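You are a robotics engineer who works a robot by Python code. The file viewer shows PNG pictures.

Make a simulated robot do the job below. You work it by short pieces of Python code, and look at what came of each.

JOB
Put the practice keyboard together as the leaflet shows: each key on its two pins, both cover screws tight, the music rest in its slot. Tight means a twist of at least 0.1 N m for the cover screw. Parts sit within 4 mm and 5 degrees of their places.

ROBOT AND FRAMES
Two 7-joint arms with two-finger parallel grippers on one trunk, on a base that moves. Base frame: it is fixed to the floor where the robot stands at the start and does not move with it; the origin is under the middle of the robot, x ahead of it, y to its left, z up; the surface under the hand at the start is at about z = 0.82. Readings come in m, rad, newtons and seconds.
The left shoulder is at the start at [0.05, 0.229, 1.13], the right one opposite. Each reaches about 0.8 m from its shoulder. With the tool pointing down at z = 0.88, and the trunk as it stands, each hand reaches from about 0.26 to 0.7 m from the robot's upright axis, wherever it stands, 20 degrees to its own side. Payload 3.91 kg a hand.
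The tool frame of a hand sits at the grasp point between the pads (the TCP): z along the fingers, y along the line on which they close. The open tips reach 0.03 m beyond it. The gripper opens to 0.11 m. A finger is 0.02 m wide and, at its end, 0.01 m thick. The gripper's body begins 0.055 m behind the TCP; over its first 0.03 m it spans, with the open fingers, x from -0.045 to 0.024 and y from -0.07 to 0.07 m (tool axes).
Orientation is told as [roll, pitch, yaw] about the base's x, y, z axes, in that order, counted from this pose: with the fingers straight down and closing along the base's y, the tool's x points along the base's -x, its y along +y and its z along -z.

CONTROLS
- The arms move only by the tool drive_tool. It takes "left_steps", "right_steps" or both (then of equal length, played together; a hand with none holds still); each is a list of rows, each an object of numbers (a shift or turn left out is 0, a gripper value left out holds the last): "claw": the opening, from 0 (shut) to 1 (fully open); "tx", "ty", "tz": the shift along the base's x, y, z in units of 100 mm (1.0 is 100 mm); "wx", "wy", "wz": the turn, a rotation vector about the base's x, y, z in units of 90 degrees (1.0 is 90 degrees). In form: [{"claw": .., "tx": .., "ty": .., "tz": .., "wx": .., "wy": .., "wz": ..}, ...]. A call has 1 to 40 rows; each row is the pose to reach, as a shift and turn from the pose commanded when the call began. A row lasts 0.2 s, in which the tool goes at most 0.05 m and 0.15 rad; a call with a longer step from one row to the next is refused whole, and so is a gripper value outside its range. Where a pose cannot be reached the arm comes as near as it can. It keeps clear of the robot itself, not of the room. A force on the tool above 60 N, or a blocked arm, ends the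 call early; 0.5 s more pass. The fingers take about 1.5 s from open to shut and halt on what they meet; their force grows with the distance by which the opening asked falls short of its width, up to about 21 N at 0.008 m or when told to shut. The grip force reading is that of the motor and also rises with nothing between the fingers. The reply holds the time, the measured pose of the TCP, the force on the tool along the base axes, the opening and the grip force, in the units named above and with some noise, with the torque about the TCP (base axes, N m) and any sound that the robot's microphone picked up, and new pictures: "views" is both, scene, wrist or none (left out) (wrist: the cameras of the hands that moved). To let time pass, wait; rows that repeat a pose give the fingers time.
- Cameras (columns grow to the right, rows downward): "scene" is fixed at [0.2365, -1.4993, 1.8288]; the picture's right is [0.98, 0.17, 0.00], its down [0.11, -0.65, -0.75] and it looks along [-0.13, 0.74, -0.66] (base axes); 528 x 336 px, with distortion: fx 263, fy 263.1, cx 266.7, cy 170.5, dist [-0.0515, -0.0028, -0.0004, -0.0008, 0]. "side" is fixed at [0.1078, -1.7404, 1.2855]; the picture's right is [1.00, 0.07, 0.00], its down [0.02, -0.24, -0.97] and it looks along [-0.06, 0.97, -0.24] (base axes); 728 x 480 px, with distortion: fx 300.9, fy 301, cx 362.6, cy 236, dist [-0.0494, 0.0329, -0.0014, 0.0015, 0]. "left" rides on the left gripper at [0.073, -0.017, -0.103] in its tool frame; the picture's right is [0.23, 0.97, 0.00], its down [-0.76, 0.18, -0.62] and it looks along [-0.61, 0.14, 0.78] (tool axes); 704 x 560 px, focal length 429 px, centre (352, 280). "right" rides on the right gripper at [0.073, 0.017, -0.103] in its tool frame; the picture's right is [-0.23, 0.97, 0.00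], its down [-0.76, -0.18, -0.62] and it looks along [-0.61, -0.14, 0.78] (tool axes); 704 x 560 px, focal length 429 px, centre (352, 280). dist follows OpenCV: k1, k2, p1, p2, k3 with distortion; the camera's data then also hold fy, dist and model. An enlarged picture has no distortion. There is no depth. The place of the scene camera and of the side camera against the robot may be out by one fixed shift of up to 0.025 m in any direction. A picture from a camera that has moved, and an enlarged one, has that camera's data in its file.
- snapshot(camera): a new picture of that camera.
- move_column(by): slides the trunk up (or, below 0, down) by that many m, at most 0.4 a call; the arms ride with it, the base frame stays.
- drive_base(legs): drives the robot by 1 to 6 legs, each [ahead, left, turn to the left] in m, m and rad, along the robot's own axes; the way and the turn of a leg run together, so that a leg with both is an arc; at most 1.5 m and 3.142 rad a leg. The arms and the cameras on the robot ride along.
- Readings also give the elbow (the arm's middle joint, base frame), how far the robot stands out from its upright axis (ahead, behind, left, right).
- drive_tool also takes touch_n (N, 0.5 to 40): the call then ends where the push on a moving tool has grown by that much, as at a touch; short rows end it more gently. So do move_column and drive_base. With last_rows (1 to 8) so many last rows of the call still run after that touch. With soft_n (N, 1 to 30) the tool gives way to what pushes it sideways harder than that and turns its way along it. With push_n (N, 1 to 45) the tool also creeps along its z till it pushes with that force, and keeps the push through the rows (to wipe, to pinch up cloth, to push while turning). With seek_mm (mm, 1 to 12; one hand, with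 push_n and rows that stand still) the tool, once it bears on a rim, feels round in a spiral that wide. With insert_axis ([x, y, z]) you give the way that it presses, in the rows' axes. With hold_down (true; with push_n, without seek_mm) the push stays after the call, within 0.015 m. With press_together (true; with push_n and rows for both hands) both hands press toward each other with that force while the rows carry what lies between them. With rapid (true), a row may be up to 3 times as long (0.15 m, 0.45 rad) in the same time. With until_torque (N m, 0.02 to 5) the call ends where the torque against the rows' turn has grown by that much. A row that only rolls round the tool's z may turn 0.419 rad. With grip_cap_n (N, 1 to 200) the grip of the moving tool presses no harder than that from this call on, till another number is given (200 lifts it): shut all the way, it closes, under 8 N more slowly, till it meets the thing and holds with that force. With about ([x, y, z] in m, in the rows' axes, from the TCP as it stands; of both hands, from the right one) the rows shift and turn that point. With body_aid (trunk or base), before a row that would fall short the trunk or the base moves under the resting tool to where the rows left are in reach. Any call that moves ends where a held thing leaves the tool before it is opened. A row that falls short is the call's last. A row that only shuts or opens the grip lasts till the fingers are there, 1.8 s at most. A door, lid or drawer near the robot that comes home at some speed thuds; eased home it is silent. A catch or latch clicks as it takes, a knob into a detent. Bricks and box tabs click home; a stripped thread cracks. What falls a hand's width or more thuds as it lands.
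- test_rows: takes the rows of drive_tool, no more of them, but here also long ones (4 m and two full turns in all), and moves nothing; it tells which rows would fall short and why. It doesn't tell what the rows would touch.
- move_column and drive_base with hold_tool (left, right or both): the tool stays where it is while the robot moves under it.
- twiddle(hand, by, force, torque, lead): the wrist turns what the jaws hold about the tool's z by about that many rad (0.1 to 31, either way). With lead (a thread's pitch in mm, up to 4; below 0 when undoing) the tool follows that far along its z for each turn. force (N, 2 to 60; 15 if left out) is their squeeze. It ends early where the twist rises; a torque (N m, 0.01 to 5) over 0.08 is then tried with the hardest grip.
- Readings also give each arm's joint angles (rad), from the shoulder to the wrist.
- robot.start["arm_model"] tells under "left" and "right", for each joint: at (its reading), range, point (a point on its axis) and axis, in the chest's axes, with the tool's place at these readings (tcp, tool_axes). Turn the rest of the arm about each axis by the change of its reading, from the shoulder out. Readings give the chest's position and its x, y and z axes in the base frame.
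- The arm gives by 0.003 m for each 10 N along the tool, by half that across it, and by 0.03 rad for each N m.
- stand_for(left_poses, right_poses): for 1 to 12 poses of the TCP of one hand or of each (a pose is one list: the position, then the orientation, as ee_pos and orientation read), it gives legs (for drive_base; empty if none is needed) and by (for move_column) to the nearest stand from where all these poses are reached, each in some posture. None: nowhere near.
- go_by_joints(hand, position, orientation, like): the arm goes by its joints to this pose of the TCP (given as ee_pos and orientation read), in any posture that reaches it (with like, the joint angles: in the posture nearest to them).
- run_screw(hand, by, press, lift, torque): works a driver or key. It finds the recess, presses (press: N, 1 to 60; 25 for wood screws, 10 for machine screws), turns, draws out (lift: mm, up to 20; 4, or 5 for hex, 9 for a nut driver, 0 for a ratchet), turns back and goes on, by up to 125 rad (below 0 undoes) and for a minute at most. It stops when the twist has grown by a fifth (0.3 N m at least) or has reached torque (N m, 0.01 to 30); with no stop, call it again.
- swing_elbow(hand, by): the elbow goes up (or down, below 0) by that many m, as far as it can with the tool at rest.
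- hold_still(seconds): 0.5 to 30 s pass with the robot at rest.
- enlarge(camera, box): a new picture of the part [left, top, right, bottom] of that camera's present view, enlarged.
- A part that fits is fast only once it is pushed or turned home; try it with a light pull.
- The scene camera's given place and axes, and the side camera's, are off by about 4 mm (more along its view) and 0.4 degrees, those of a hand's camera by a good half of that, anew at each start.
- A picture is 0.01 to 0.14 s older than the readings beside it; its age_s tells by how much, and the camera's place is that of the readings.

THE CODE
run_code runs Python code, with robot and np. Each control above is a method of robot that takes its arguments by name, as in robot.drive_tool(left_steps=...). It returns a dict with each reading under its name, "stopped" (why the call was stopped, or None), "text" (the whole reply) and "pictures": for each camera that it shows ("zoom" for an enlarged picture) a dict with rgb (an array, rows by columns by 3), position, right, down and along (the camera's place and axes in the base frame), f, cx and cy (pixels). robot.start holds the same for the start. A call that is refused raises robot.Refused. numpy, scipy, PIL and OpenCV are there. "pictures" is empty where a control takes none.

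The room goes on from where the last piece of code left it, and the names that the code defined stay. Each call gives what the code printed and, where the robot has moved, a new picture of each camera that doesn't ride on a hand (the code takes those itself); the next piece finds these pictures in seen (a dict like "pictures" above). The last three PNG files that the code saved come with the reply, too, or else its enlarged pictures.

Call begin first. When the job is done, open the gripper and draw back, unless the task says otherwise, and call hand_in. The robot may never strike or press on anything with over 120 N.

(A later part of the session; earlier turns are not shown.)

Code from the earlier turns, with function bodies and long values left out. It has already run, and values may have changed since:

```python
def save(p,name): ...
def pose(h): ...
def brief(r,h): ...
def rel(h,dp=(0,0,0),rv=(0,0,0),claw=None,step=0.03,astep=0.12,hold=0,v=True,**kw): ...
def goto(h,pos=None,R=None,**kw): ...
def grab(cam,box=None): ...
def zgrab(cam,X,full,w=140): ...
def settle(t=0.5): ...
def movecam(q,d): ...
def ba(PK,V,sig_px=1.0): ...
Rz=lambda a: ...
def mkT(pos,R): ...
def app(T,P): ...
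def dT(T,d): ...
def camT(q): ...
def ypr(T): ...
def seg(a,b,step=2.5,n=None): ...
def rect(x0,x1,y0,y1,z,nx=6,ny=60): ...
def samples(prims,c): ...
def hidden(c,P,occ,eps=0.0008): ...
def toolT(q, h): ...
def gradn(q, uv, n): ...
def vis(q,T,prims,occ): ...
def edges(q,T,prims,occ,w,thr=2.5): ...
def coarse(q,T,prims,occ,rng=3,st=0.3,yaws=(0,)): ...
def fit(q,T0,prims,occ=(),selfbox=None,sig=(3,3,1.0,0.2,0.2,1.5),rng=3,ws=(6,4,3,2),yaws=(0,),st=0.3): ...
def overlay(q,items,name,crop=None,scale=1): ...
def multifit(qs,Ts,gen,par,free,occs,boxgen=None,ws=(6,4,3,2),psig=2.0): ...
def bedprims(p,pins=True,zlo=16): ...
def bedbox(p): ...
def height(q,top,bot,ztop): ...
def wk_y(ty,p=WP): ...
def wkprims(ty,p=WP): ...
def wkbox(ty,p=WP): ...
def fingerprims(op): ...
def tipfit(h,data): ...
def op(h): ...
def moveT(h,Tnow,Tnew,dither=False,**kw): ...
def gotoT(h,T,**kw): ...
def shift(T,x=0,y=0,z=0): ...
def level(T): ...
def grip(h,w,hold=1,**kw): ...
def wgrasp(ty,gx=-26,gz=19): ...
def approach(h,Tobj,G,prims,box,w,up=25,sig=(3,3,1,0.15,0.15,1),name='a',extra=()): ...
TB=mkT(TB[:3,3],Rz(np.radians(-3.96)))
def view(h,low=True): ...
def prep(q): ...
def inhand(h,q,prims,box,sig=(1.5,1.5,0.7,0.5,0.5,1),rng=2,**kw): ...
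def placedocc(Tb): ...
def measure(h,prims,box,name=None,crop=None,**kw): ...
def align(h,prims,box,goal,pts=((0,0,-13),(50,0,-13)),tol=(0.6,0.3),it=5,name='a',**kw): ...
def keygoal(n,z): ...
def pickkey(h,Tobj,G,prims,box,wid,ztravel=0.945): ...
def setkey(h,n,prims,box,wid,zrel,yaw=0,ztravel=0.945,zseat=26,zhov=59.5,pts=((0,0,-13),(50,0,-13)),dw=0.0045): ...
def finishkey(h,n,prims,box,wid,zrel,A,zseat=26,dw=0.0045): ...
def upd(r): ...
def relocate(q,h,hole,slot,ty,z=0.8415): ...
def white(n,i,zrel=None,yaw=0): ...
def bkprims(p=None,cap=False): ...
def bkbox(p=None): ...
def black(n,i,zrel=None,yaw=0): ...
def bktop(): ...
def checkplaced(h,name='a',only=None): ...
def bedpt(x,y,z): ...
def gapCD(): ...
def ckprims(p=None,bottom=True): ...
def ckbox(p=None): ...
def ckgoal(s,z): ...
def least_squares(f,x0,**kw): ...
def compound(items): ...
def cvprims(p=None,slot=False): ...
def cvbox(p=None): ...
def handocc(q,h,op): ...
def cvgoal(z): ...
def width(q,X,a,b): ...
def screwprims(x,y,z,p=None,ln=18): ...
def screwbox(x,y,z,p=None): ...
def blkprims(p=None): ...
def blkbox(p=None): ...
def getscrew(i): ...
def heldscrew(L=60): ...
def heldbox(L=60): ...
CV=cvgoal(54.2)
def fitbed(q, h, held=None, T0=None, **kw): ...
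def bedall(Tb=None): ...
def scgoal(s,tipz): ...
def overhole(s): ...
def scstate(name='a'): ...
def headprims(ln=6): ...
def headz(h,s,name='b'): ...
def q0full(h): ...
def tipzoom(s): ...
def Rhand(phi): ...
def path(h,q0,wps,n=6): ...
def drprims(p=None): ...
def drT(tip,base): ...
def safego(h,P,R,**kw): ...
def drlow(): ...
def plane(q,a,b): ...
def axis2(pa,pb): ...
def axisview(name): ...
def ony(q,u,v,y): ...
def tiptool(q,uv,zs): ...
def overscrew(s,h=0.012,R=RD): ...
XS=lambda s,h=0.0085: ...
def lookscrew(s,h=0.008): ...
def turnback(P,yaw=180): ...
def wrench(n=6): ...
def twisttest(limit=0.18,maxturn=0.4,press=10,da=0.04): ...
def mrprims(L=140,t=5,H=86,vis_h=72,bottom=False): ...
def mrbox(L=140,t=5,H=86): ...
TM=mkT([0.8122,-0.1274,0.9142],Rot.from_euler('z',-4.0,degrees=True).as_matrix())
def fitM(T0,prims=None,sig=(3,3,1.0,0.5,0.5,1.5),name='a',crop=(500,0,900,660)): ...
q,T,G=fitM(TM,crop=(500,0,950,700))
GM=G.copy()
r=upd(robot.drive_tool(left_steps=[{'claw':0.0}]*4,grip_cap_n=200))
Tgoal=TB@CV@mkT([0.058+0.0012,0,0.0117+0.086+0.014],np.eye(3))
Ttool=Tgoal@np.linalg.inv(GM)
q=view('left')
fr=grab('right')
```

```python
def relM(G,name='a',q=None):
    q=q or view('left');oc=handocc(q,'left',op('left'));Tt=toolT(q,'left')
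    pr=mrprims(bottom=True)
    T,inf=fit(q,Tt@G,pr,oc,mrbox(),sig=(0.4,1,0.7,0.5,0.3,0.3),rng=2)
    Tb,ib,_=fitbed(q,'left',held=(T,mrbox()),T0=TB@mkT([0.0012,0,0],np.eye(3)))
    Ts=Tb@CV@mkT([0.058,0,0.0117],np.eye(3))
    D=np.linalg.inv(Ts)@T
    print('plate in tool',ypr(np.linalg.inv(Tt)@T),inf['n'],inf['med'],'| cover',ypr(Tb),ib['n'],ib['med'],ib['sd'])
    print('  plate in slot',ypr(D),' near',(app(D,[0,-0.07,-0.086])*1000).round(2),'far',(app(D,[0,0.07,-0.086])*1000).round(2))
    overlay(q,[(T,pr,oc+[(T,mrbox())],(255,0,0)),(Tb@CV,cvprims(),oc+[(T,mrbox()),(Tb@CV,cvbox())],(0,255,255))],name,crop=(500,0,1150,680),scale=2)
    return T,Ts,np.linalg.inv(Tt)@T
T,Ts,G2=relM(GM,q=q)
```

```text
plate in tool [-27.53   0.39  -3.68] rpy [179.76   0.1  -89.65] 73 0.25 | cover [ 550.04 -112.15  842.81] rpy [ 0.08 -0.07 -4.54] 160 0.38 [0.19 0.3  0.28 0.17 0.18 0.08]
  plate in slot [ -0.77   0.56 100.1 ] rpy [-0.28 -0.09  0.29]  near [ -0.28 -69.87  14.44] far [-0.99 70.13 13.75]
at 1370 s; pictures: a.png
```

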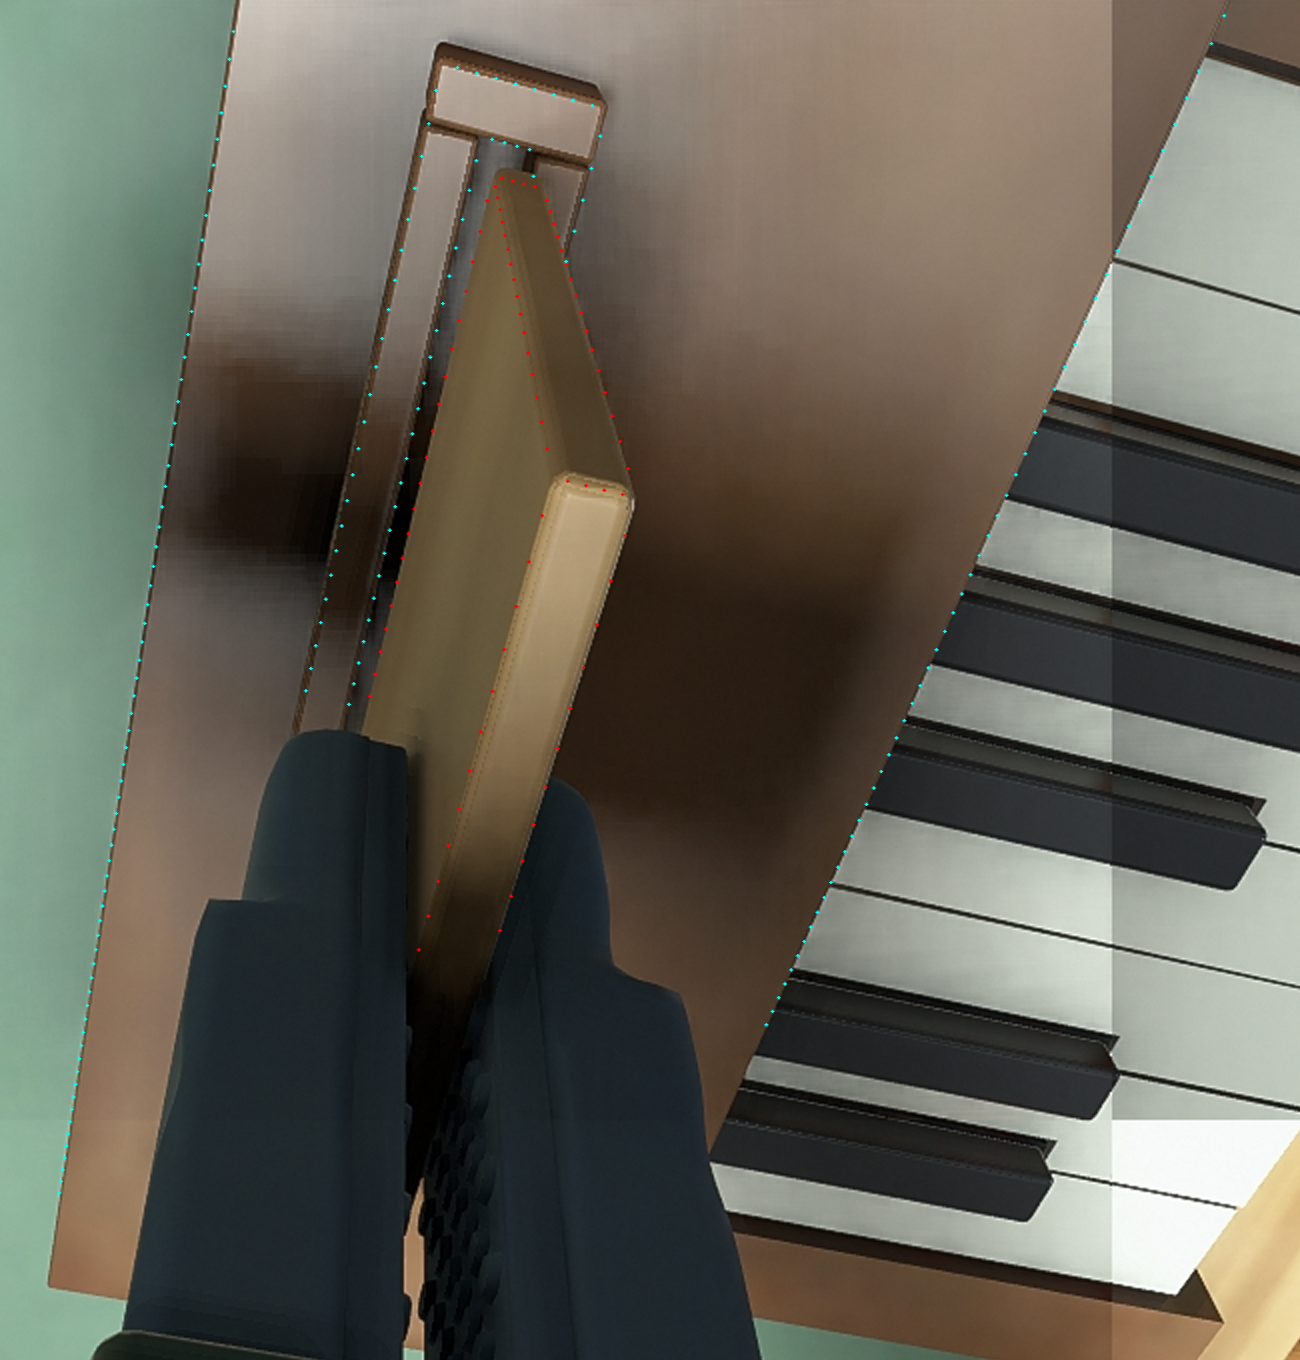

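```python
moveT('left',T,Ts@mkT([0,0.0008,0.086+0.003],np.eye(3)),step=0.004,hold=2);settle()
T,Ts,G2=relM(G2)
fr=grab('right');save(zgrab('right',app(TB@CV,[0.058,-0.03,0.012]),fr,90),'r0.png')
save(zgrab('left',app(Ts,[0,-0.068,0]),grab('left'),90),'l0.png')
```

```text
l t=1371.3 stop=None pos=[ 0.6073 -0.1442  0.9951] ori=[-0.17  0.06 85.71] F=[-0.5, -1.1, -0.3] M=[-0.02, 0.01, 0.0] op=0.0042 g=21.1
plate in tool [-27.58   0.46  -3.75] rpy [179.97   0.12 -89.68] 68 0.19 | cover [ 550.35 -112.22  842.74] rpy [ 0.13 -0.08 -4.51] 143 0.45 [0.18 0.29 0.26 0.17 0.18 0.08]
  plate in slot [ 0.41  1.02 89.59] rpy [-0.18 -0.19 -0.12]  near [  0.54 -69.26   3.82] far [ 0.83 70.74  3.37]
at 1372 s; pictures: scene, side, a.png, r0.png, l0.png
```

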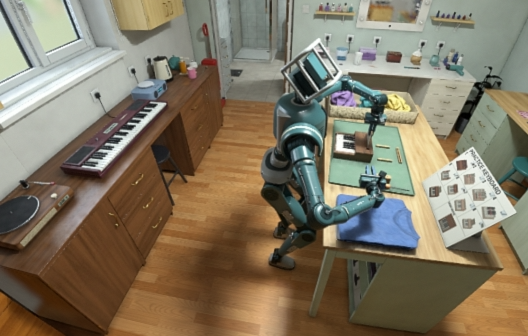

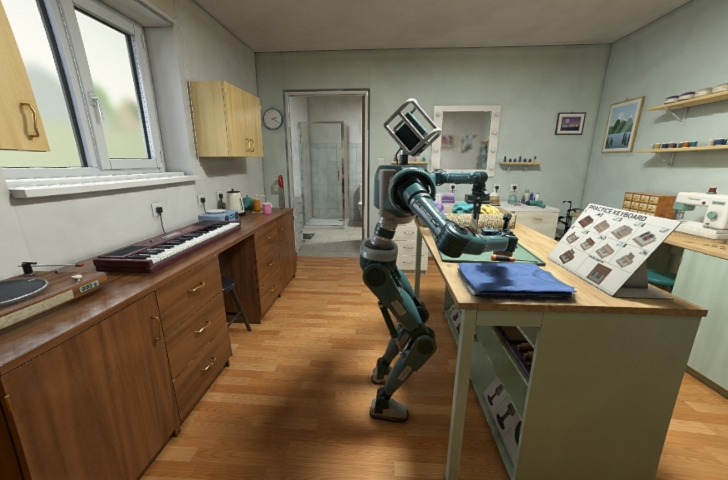

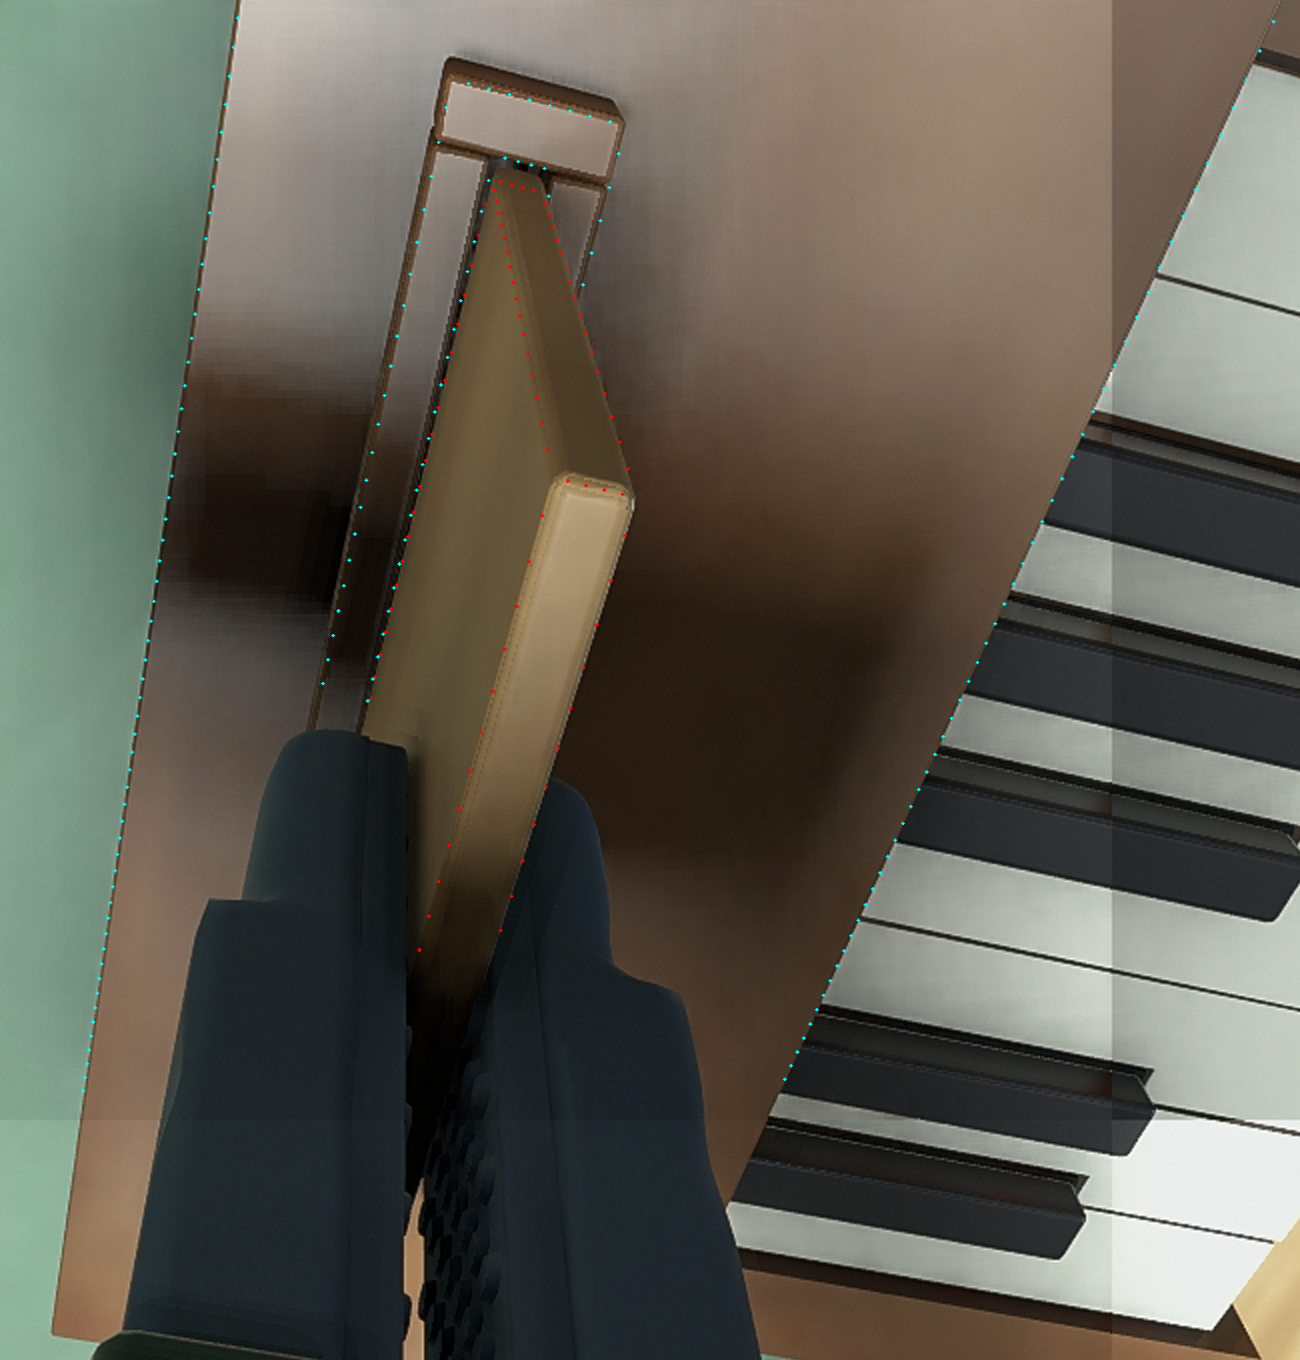

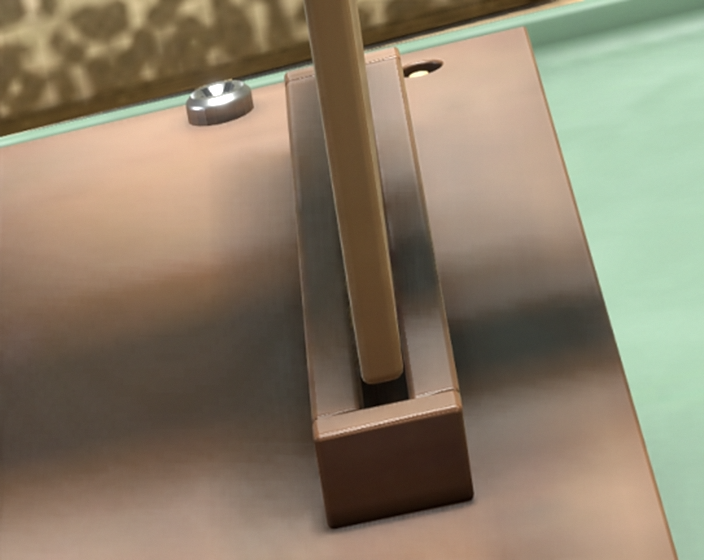

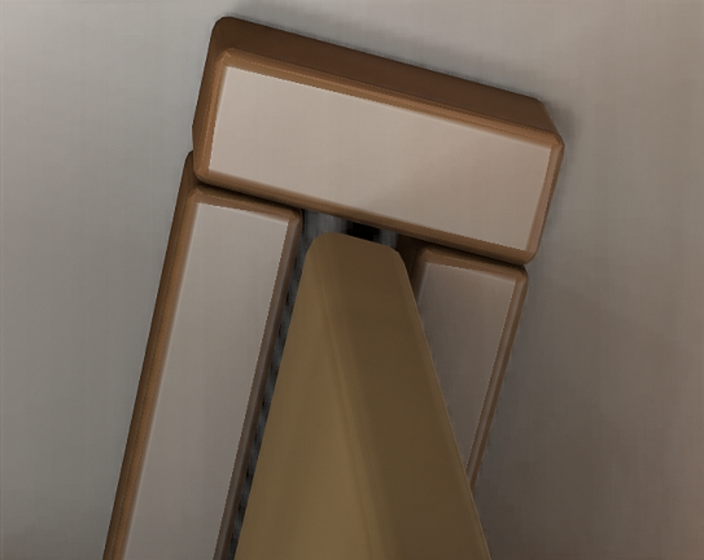

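```python
z0=pose('left')[0][2]
rel('left',(-0.0004,0.0004,-0.006),step=0.001,touch_n=2);print(wrench(2),z0-pose('left')[0][2])
fr=grab('right');save(zgrab('right',app(TB@CV,[0.058,-0.03,0.012]),fr,90),'r0.png')
save(zgrab('left',app(Ts,[0,-0.068,0]),grab('left'),90),'l0.png')
```

```text
>> stopped in row 5 (left hand): the force on the tool changed by as much as was asked; the commanded pose now lies on the row's line, as far along as the tool got
l t=1373.3 stop=stopped in row 5 (left hand): the force on the tool changed by as much as was asked; the commanded pose now lies on the row's line, as far along as the tool got pos=[ 0.6083 -0.1441  0.9931] ori=[-0.17 -0.06 85.71] F=[0.1, -0.1, 0.0] M=[-0.01, -0.03, -0.01] op=0.0042 g=20.4
(array([0.23, 0.08, 0.17]), array([ 0.015, -0.01 ,  0.015]), 0.005) 0.0021999999999999797
at 1374 s; pictures: scene, side, r0.png, l0.png
```

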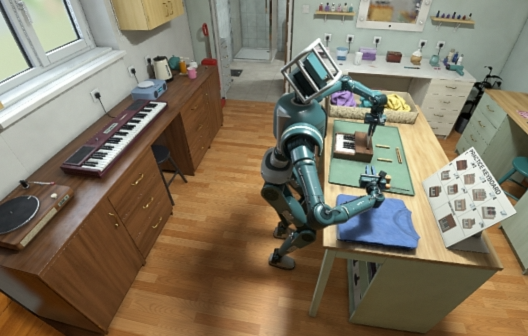

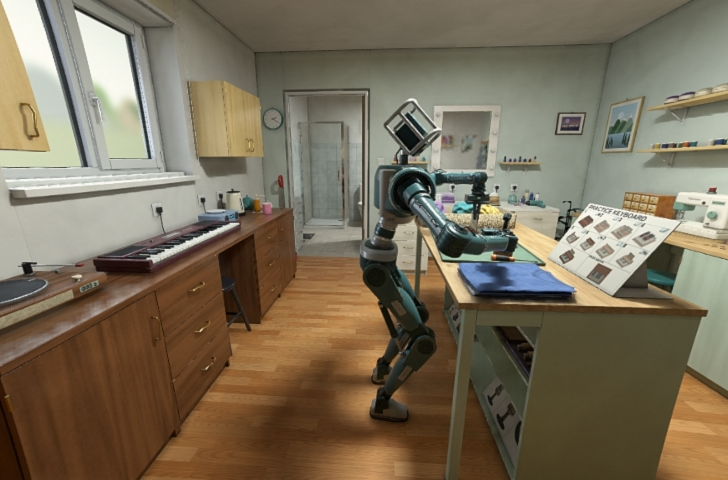

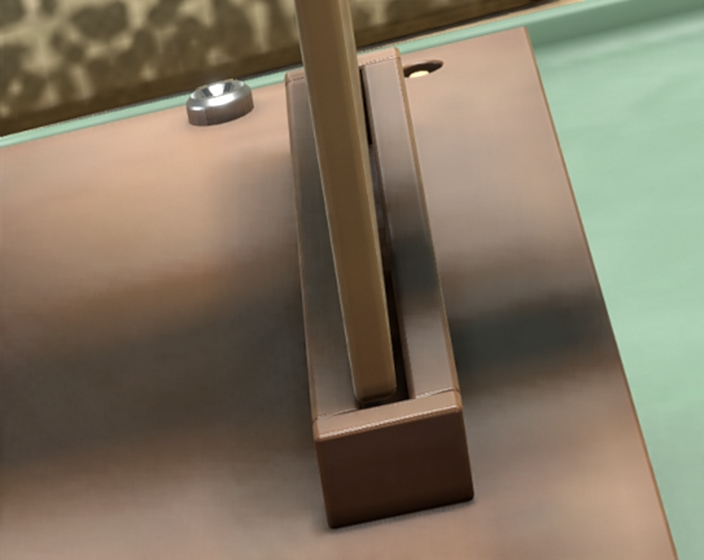

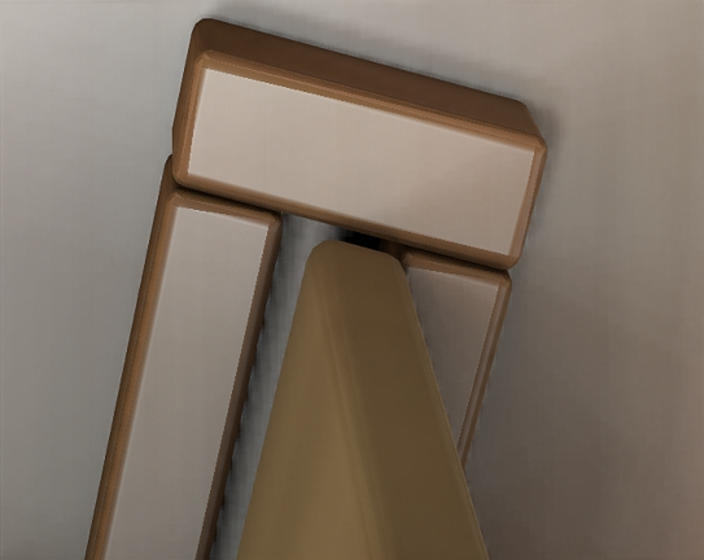

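```python
def lookslot():
    fr=grab('right');save(zgrab('right',app(TB@CV,[0.058,-0.03,0.012]),fr,90),'r0.png')
    save(zgrab('left',app(Ts,[0,-0.068,0]),grab('left'),90),'l0.png')
rel('left',(0.0010,0,0.0005),step=0.001,hold=2);print(wrench(2))
T,Ts,G2=relM(G2)
lookslot()
```

```text
l t=1375.2 stop=None pos=[ 0.6071 -0.1448  0.991 ] ori=[-0.17 -0.06 85.83] F=[-0.6, 0.0, -0.1] M=[-0.01, 0.04, 0.05] op=0.0042 g=20.9
(array([ 0.14, -0.28, -0.43]), array([-0.01 ,  0.01 ,  0.015]), 0.005)
plate in tool [-27.51   0.48  -3.82] rpy [179.86   0.12 -89.78] 67 0.2 | cover [ 551.68 -112.37  842.94] rpy [ 0.11 -0.03 -4.47] 130 0.31 [0.18 0.31 0.25 0.17 0.18 0.09]
  plate in slot [ 1.32  0.66 88.12] rpy [-0.28 -0.16 -0.06]  near [  1.48 -69.77   2.47] far [ 1.64 70.23  1.77]
at 1376 s; pictures: scene, side, a.png, r0.png, l0.png
```

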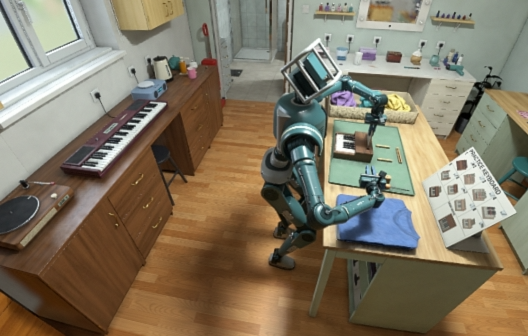

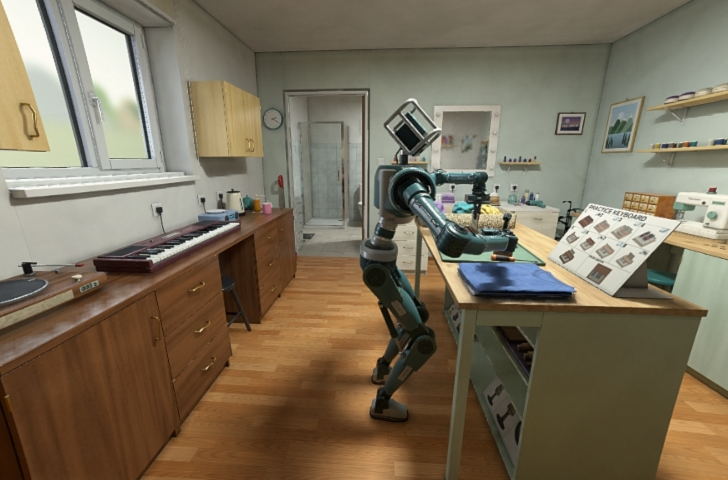

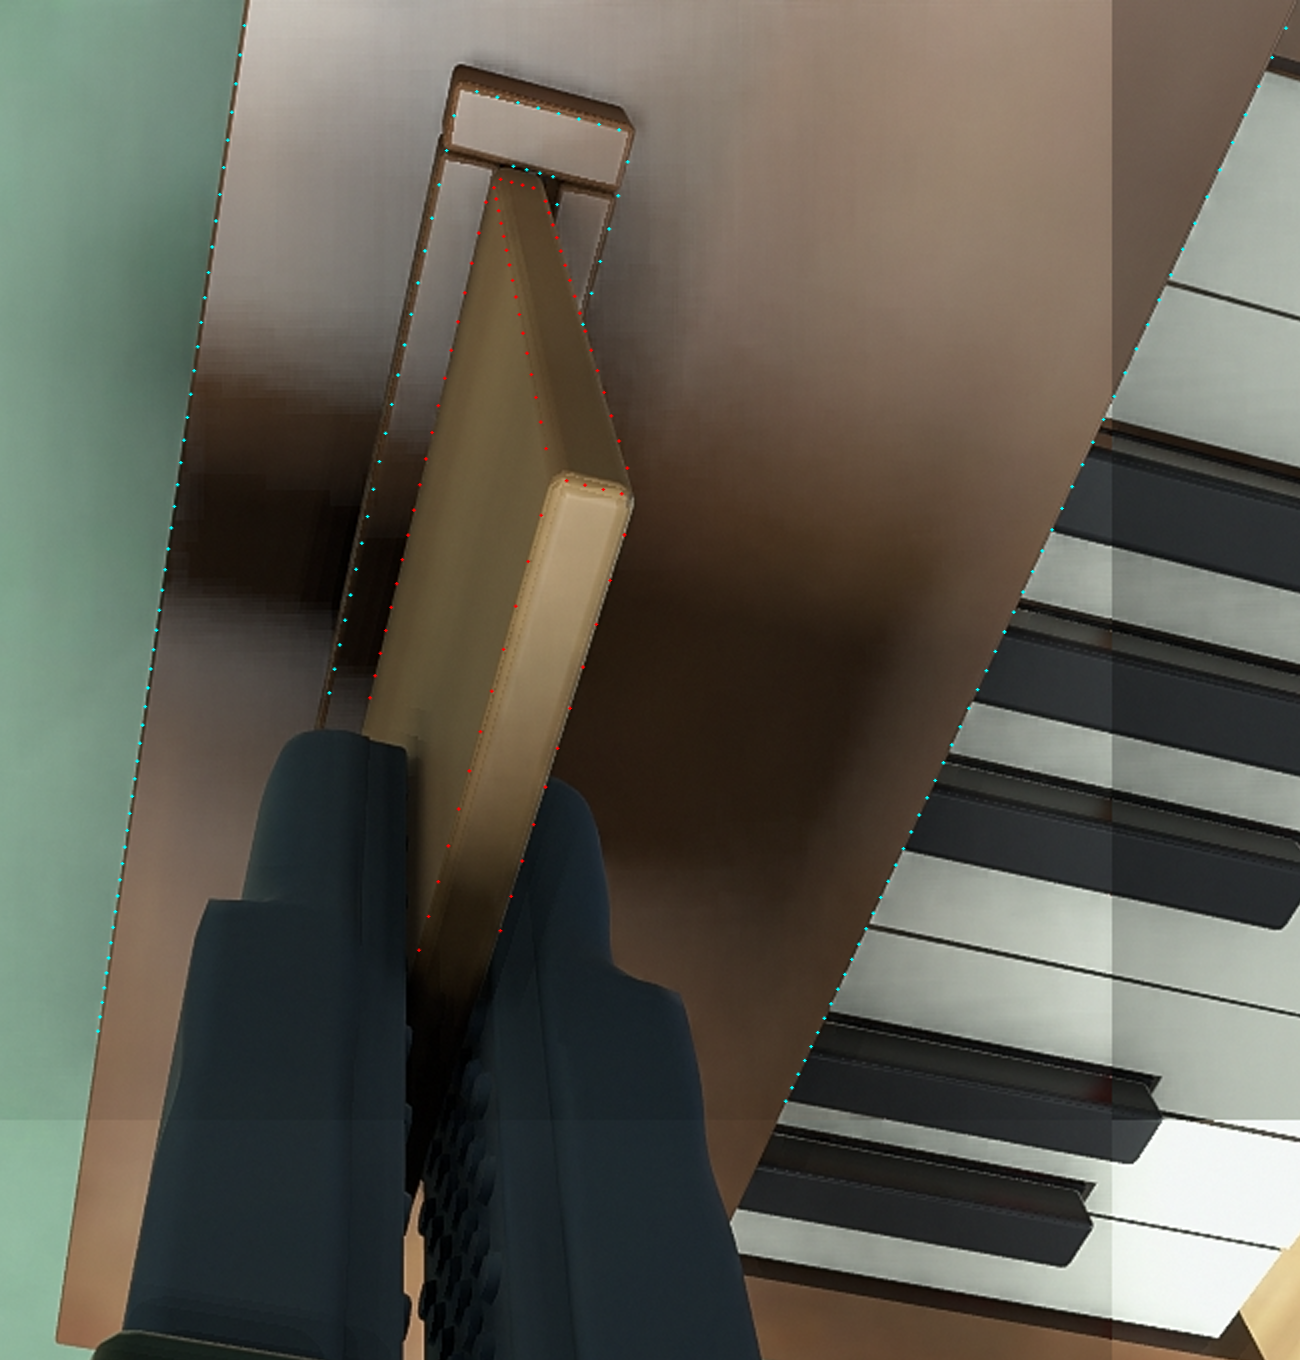

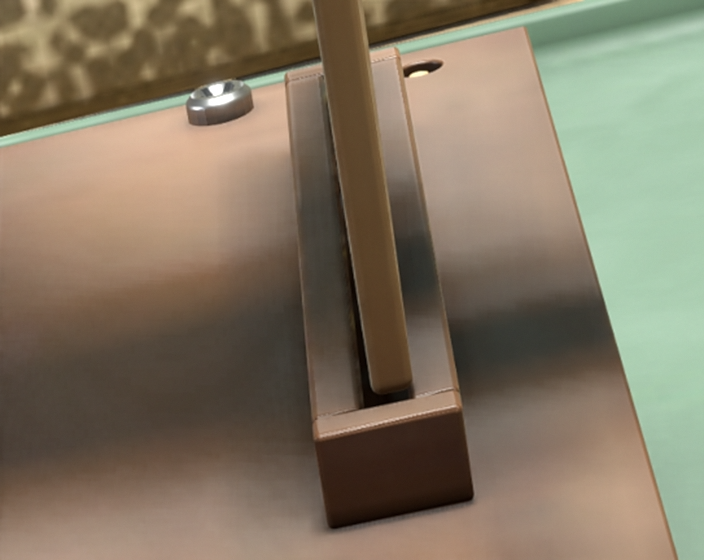

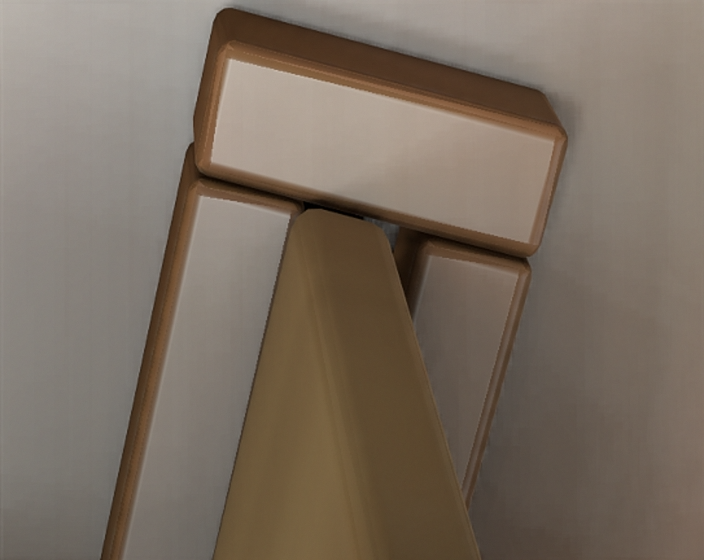

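```python
z0=pose('left')[0][2]
rel('left',(-0.0007,0.0005,-0.0005),step=0.0005,hold=2);print(wrench(2),z0-pose('left')[0][2])
lookslot()
```

```text
l t=1377.1 stop=None pos=[ 0.6079 -0.144   0.9929] ori=[-0.23 -0.06 85.71] F=[0.3, -0.2, 0.6] M=[0.02, -0.03, 0.01] op=0.0042 g=20.6
(array([-0.12, -0.38,  0.72]), array([ 0.025, -0.035,  0.005]), 0.005) 0.0017000000000000348
at 1378 s; pictures: scene, side, r0.png, l0.png
```

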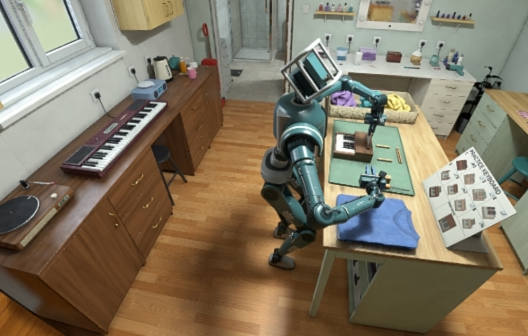

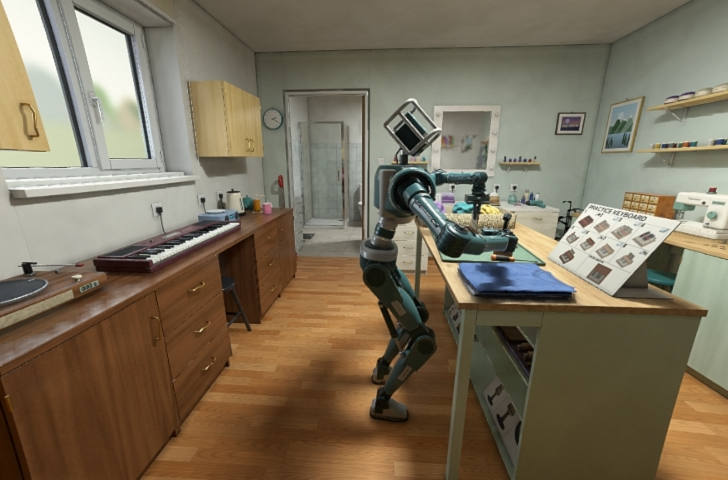

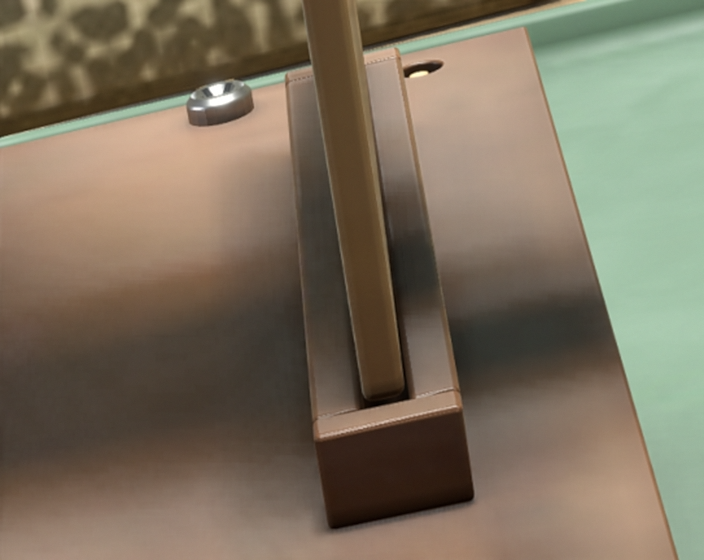

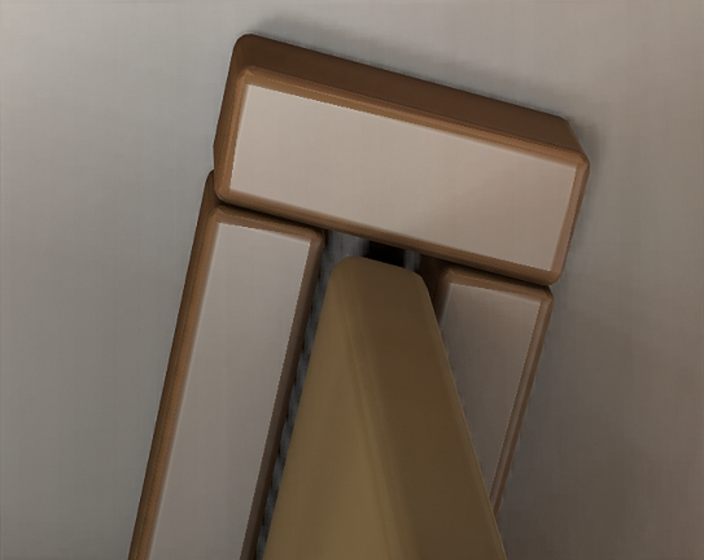

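```python
z0=pose('left')[0][2]
rel('left',(0,-0.0005,-0.0003),step=0.0005,hold=2);print(wrench(2),z0-pose('left')[0][2])
lookslot()
```

```text
l t=1379.0 stop=None pos=[ 0.6079 -0.144   0.9929] ori=[-0.23 -0.06 85.71] F=[0.0, 0.0, 0.3] M=[0.05, -0.04, 0.0] op=0.0042 g=20.9
(array([ 0.01, -0.16,  0.43]), array([ 0.03, -0.01, -0.01]), 0.01) 0.0
at 1380 s; pictures: scene, side, r0.png, l0.png
```

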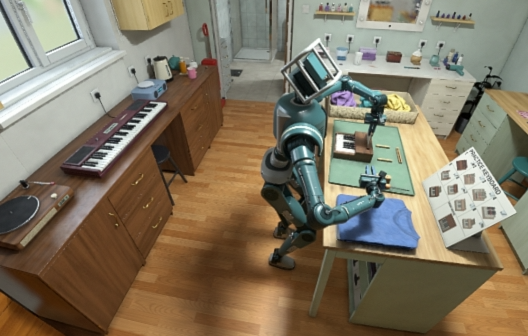

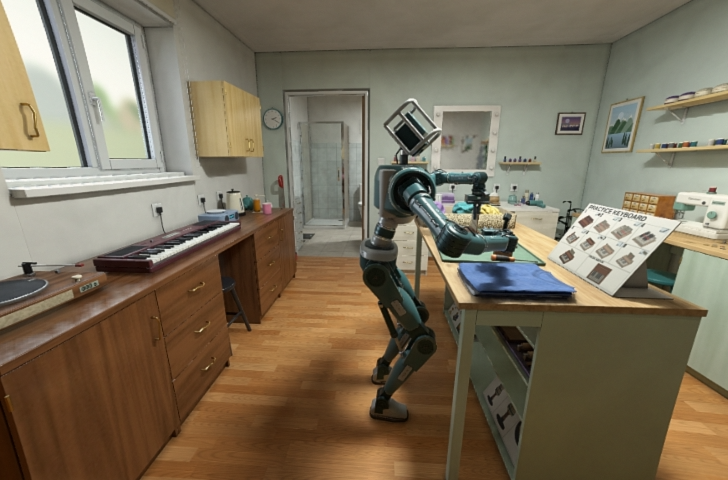

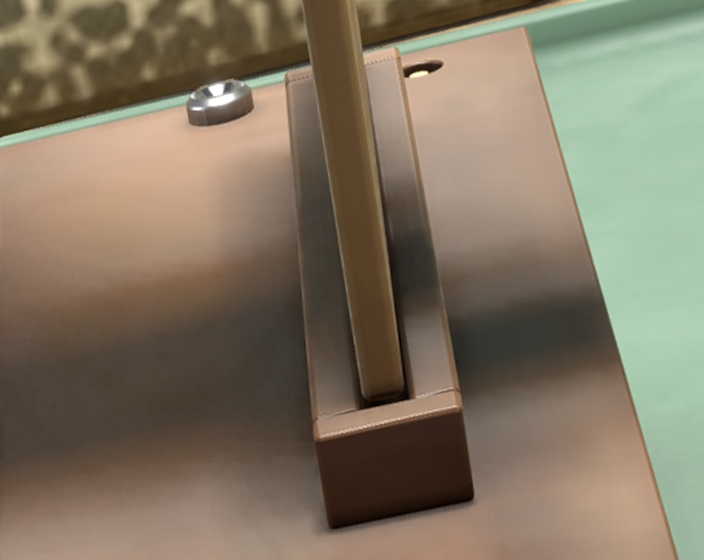

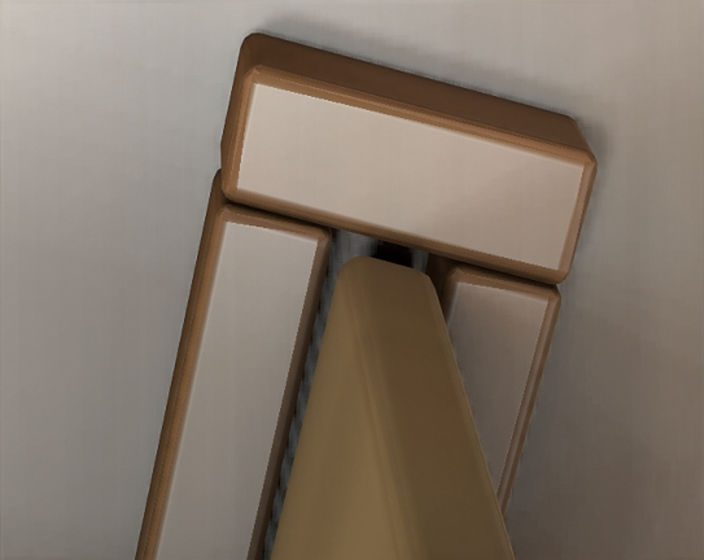

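```python
rel('left',(0,-0.0006,0),step=0.0006,hold=2);print(wrench(2),z0-pose('left')[0][2])
lookslot()
```

```text
l t=1380.7 stop=None pos=[ 0.6074 -0.1454  0.9929] ori=[-0.11 -0.11 85.71] F=[0.1, 1.0, -0.7] M=[0.06, 0.03, 0.03] op=0.0042 g=21.2
(array([-0.  ,  0.67, -0.21]), array([ 0.06,  0.  , -0.01]), 0.03) -9.999999999998899e-05
at 1382 s; pictures: scene, side, r0.png, l0.png
```

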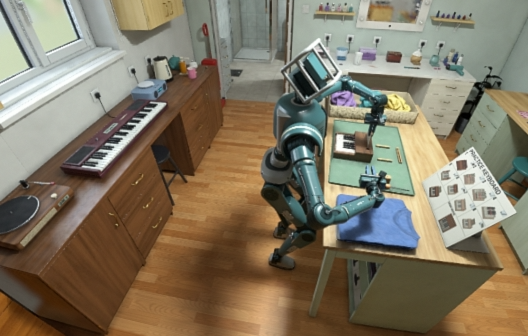

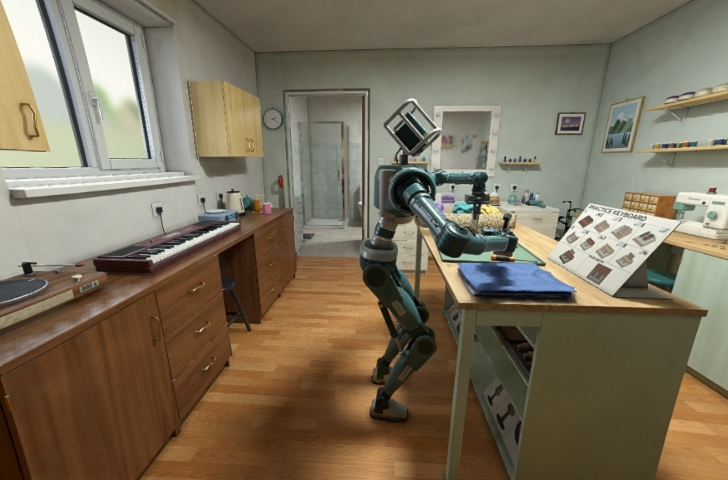

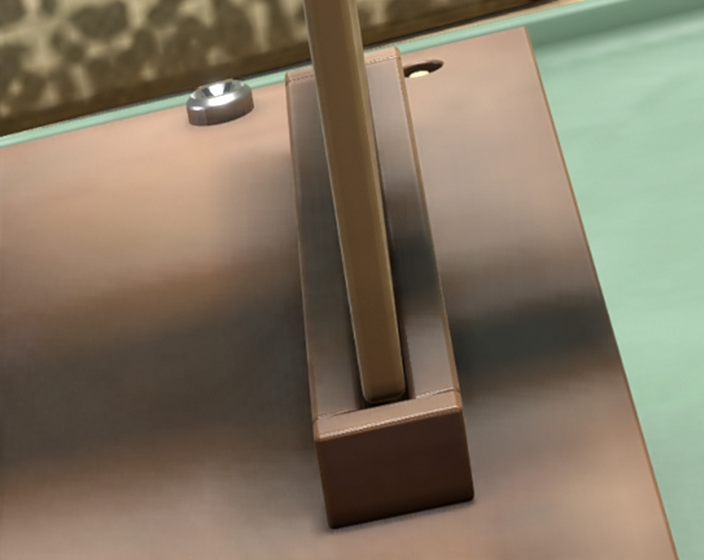

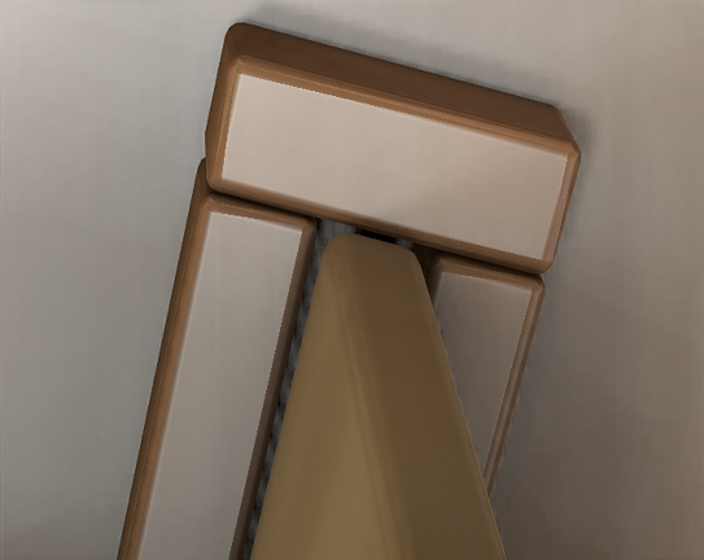

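```python
rel('left',(0,0,-0.016),step=0.001,touch_n=3);print(wrench(2),z0-pose('left')[0][2])
lookslot()
```

```text
>> stopped in row 3 (left hand): the force on the tool changed by as much as was asked; the commanded pose now lies on the row's line, as far along as the tool got
l t=1382.9 stop=stopped in row 3 (left hand): the force on the tool changed by as much as was asked; the commanded pose now lies on the row's line, as far along as the tool got pos=[ 0.6074 -0.1454  0.993 ] ori=[-0.17 -0.06 85.71] F=[0.0, 0.3, 1.7] M=[0.03, -0.04, 0.0] op=0.0042 g=21.1
(array([-0.23, -0.04,  0.34]), array([ 0.015, -0.015, -0.025]), 0.005) -9.999999999998899e-05
at 1384 s; pictures: scene, side, r0.png, l0.png
```

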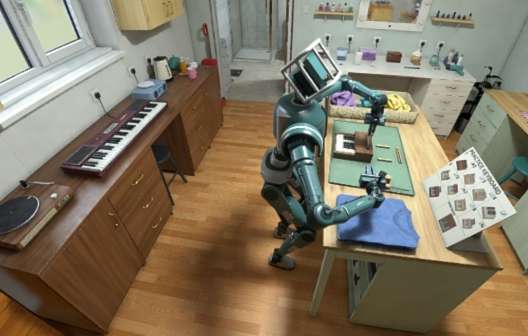

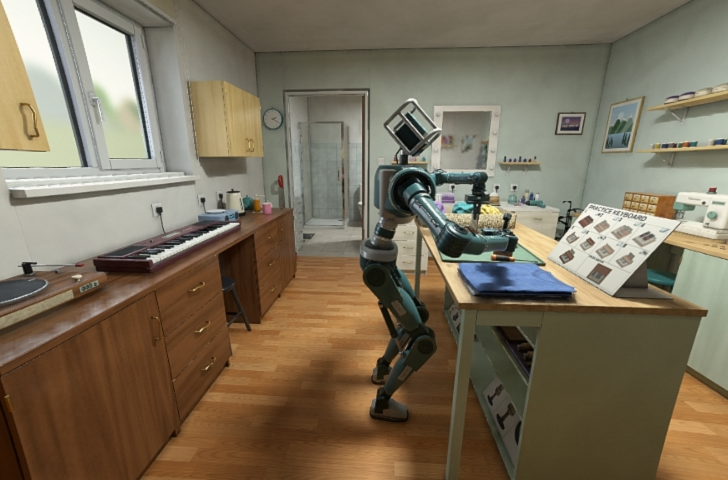

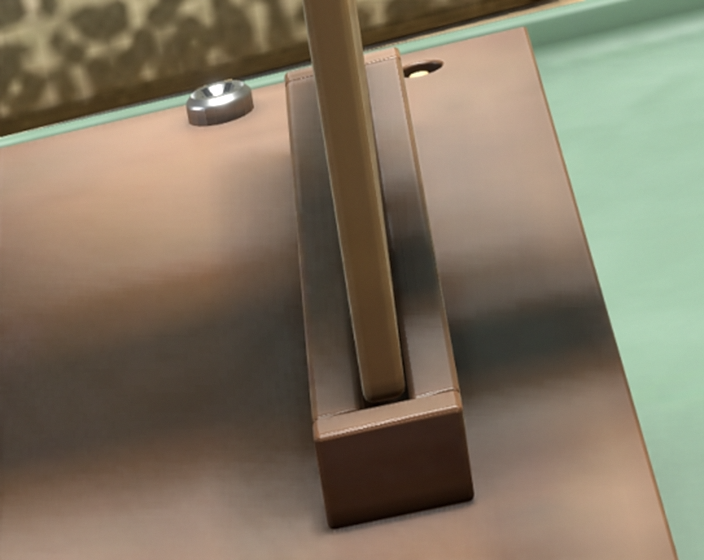

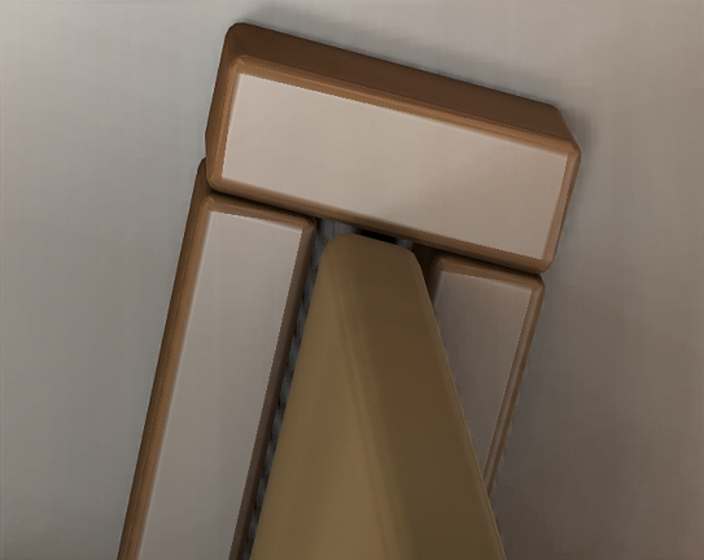

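```python
rel('left',(0,0,-0.0013),step=0.0007,hold=1);W=wrench(14);print(W)
F=W[0]-np.array([0.1,0.05,-0.55]);M=W[1]-np.array([-0.014,0,0])
print('contact y from TCP (mm)',(M[0]-0.083*F[1])/F[2]*1000,' x',-(M[1]+0.083*F[0])/F[2]*1000)
fr=grab('right');save(zgrab('right',app(TB@CV,[0.058,0.04,0.012]),fr,50),'r0.png')
```

```text
l t=1384.5 stop=None pos=[ 0.6074 -0.1454  0.9929] ori=[-0.17 -0.06 85.71] F=[-1.2, 0.3, 1.7] M=[0.05, 0.0, 0.02] op=0.0042 g=21.3
(array([0.01, 0.08, 2.62]), array([ 0.034, -0.005, -0.004]), 0.022)
contact y from TCP (mm) 14.35646687697161  x 3.933753943217666
at 1392 s; pictures: scene, side, r0.png
```

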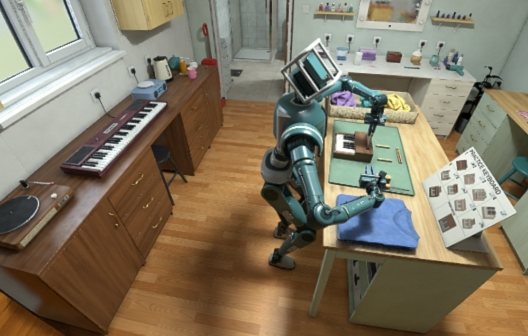

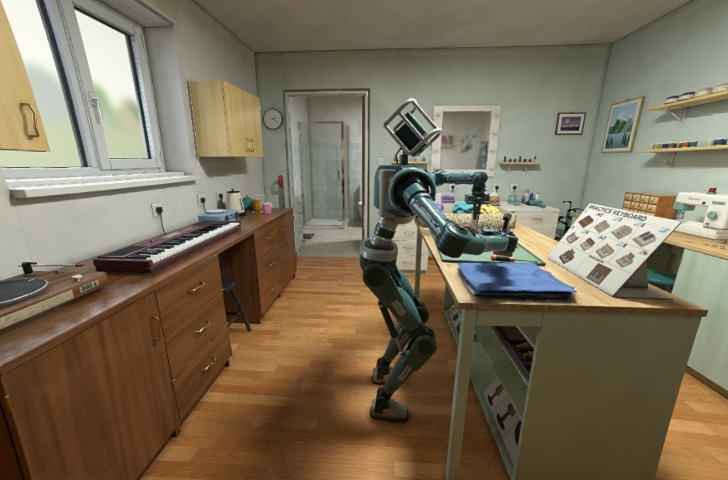

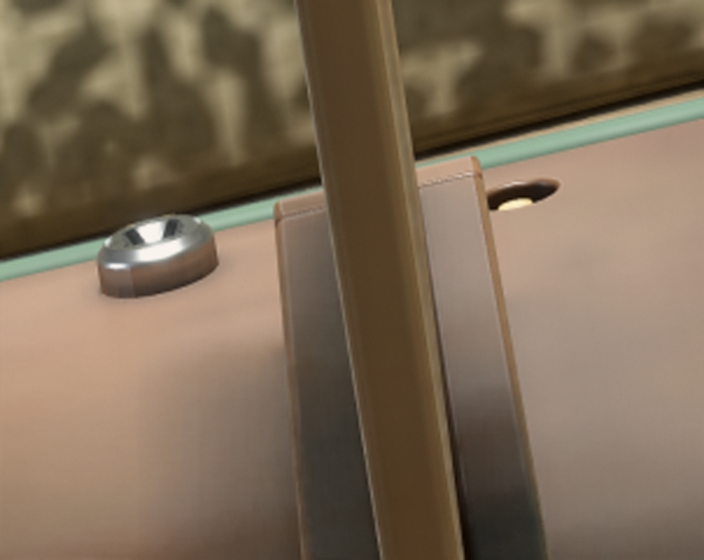

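```python
rel('left',(0,0,0.0012),step=0.0007,hold=1);print(wrench(2))
from PIL import Image
fl=grab('left');ims=[]
for yy in(-0.066,-0.045,-0.025):
    z=zgrab('left',app(Ts,[0.003,yy,0]),fl,70);ims.append(z['rgb'][:,130:570])
Image.fromarray(np.hstack(ims).astype(np.uint8)).save('gaps.png')
save(zgrab('right',app(TB@CV,[0.058,-0.06,0.012]),grab('right'),50),'r0.png')
```

```text
l t=1392.3 stop=None pos=[ 0.6073 -0.1454  0.9929] ori=[-0.11 -0.06 85.71] F=[-0.6, -0.1, 1.2] M=[0.04, -0.03, 0.0] op=0.0042 g=21.2
(array([ 0.02,  0.31, -0.06]), array([-0.01 , -0.005, -0.005]), 0.005)
at 1393 s; pictures: scene, side, gaps.png, r0.png
```

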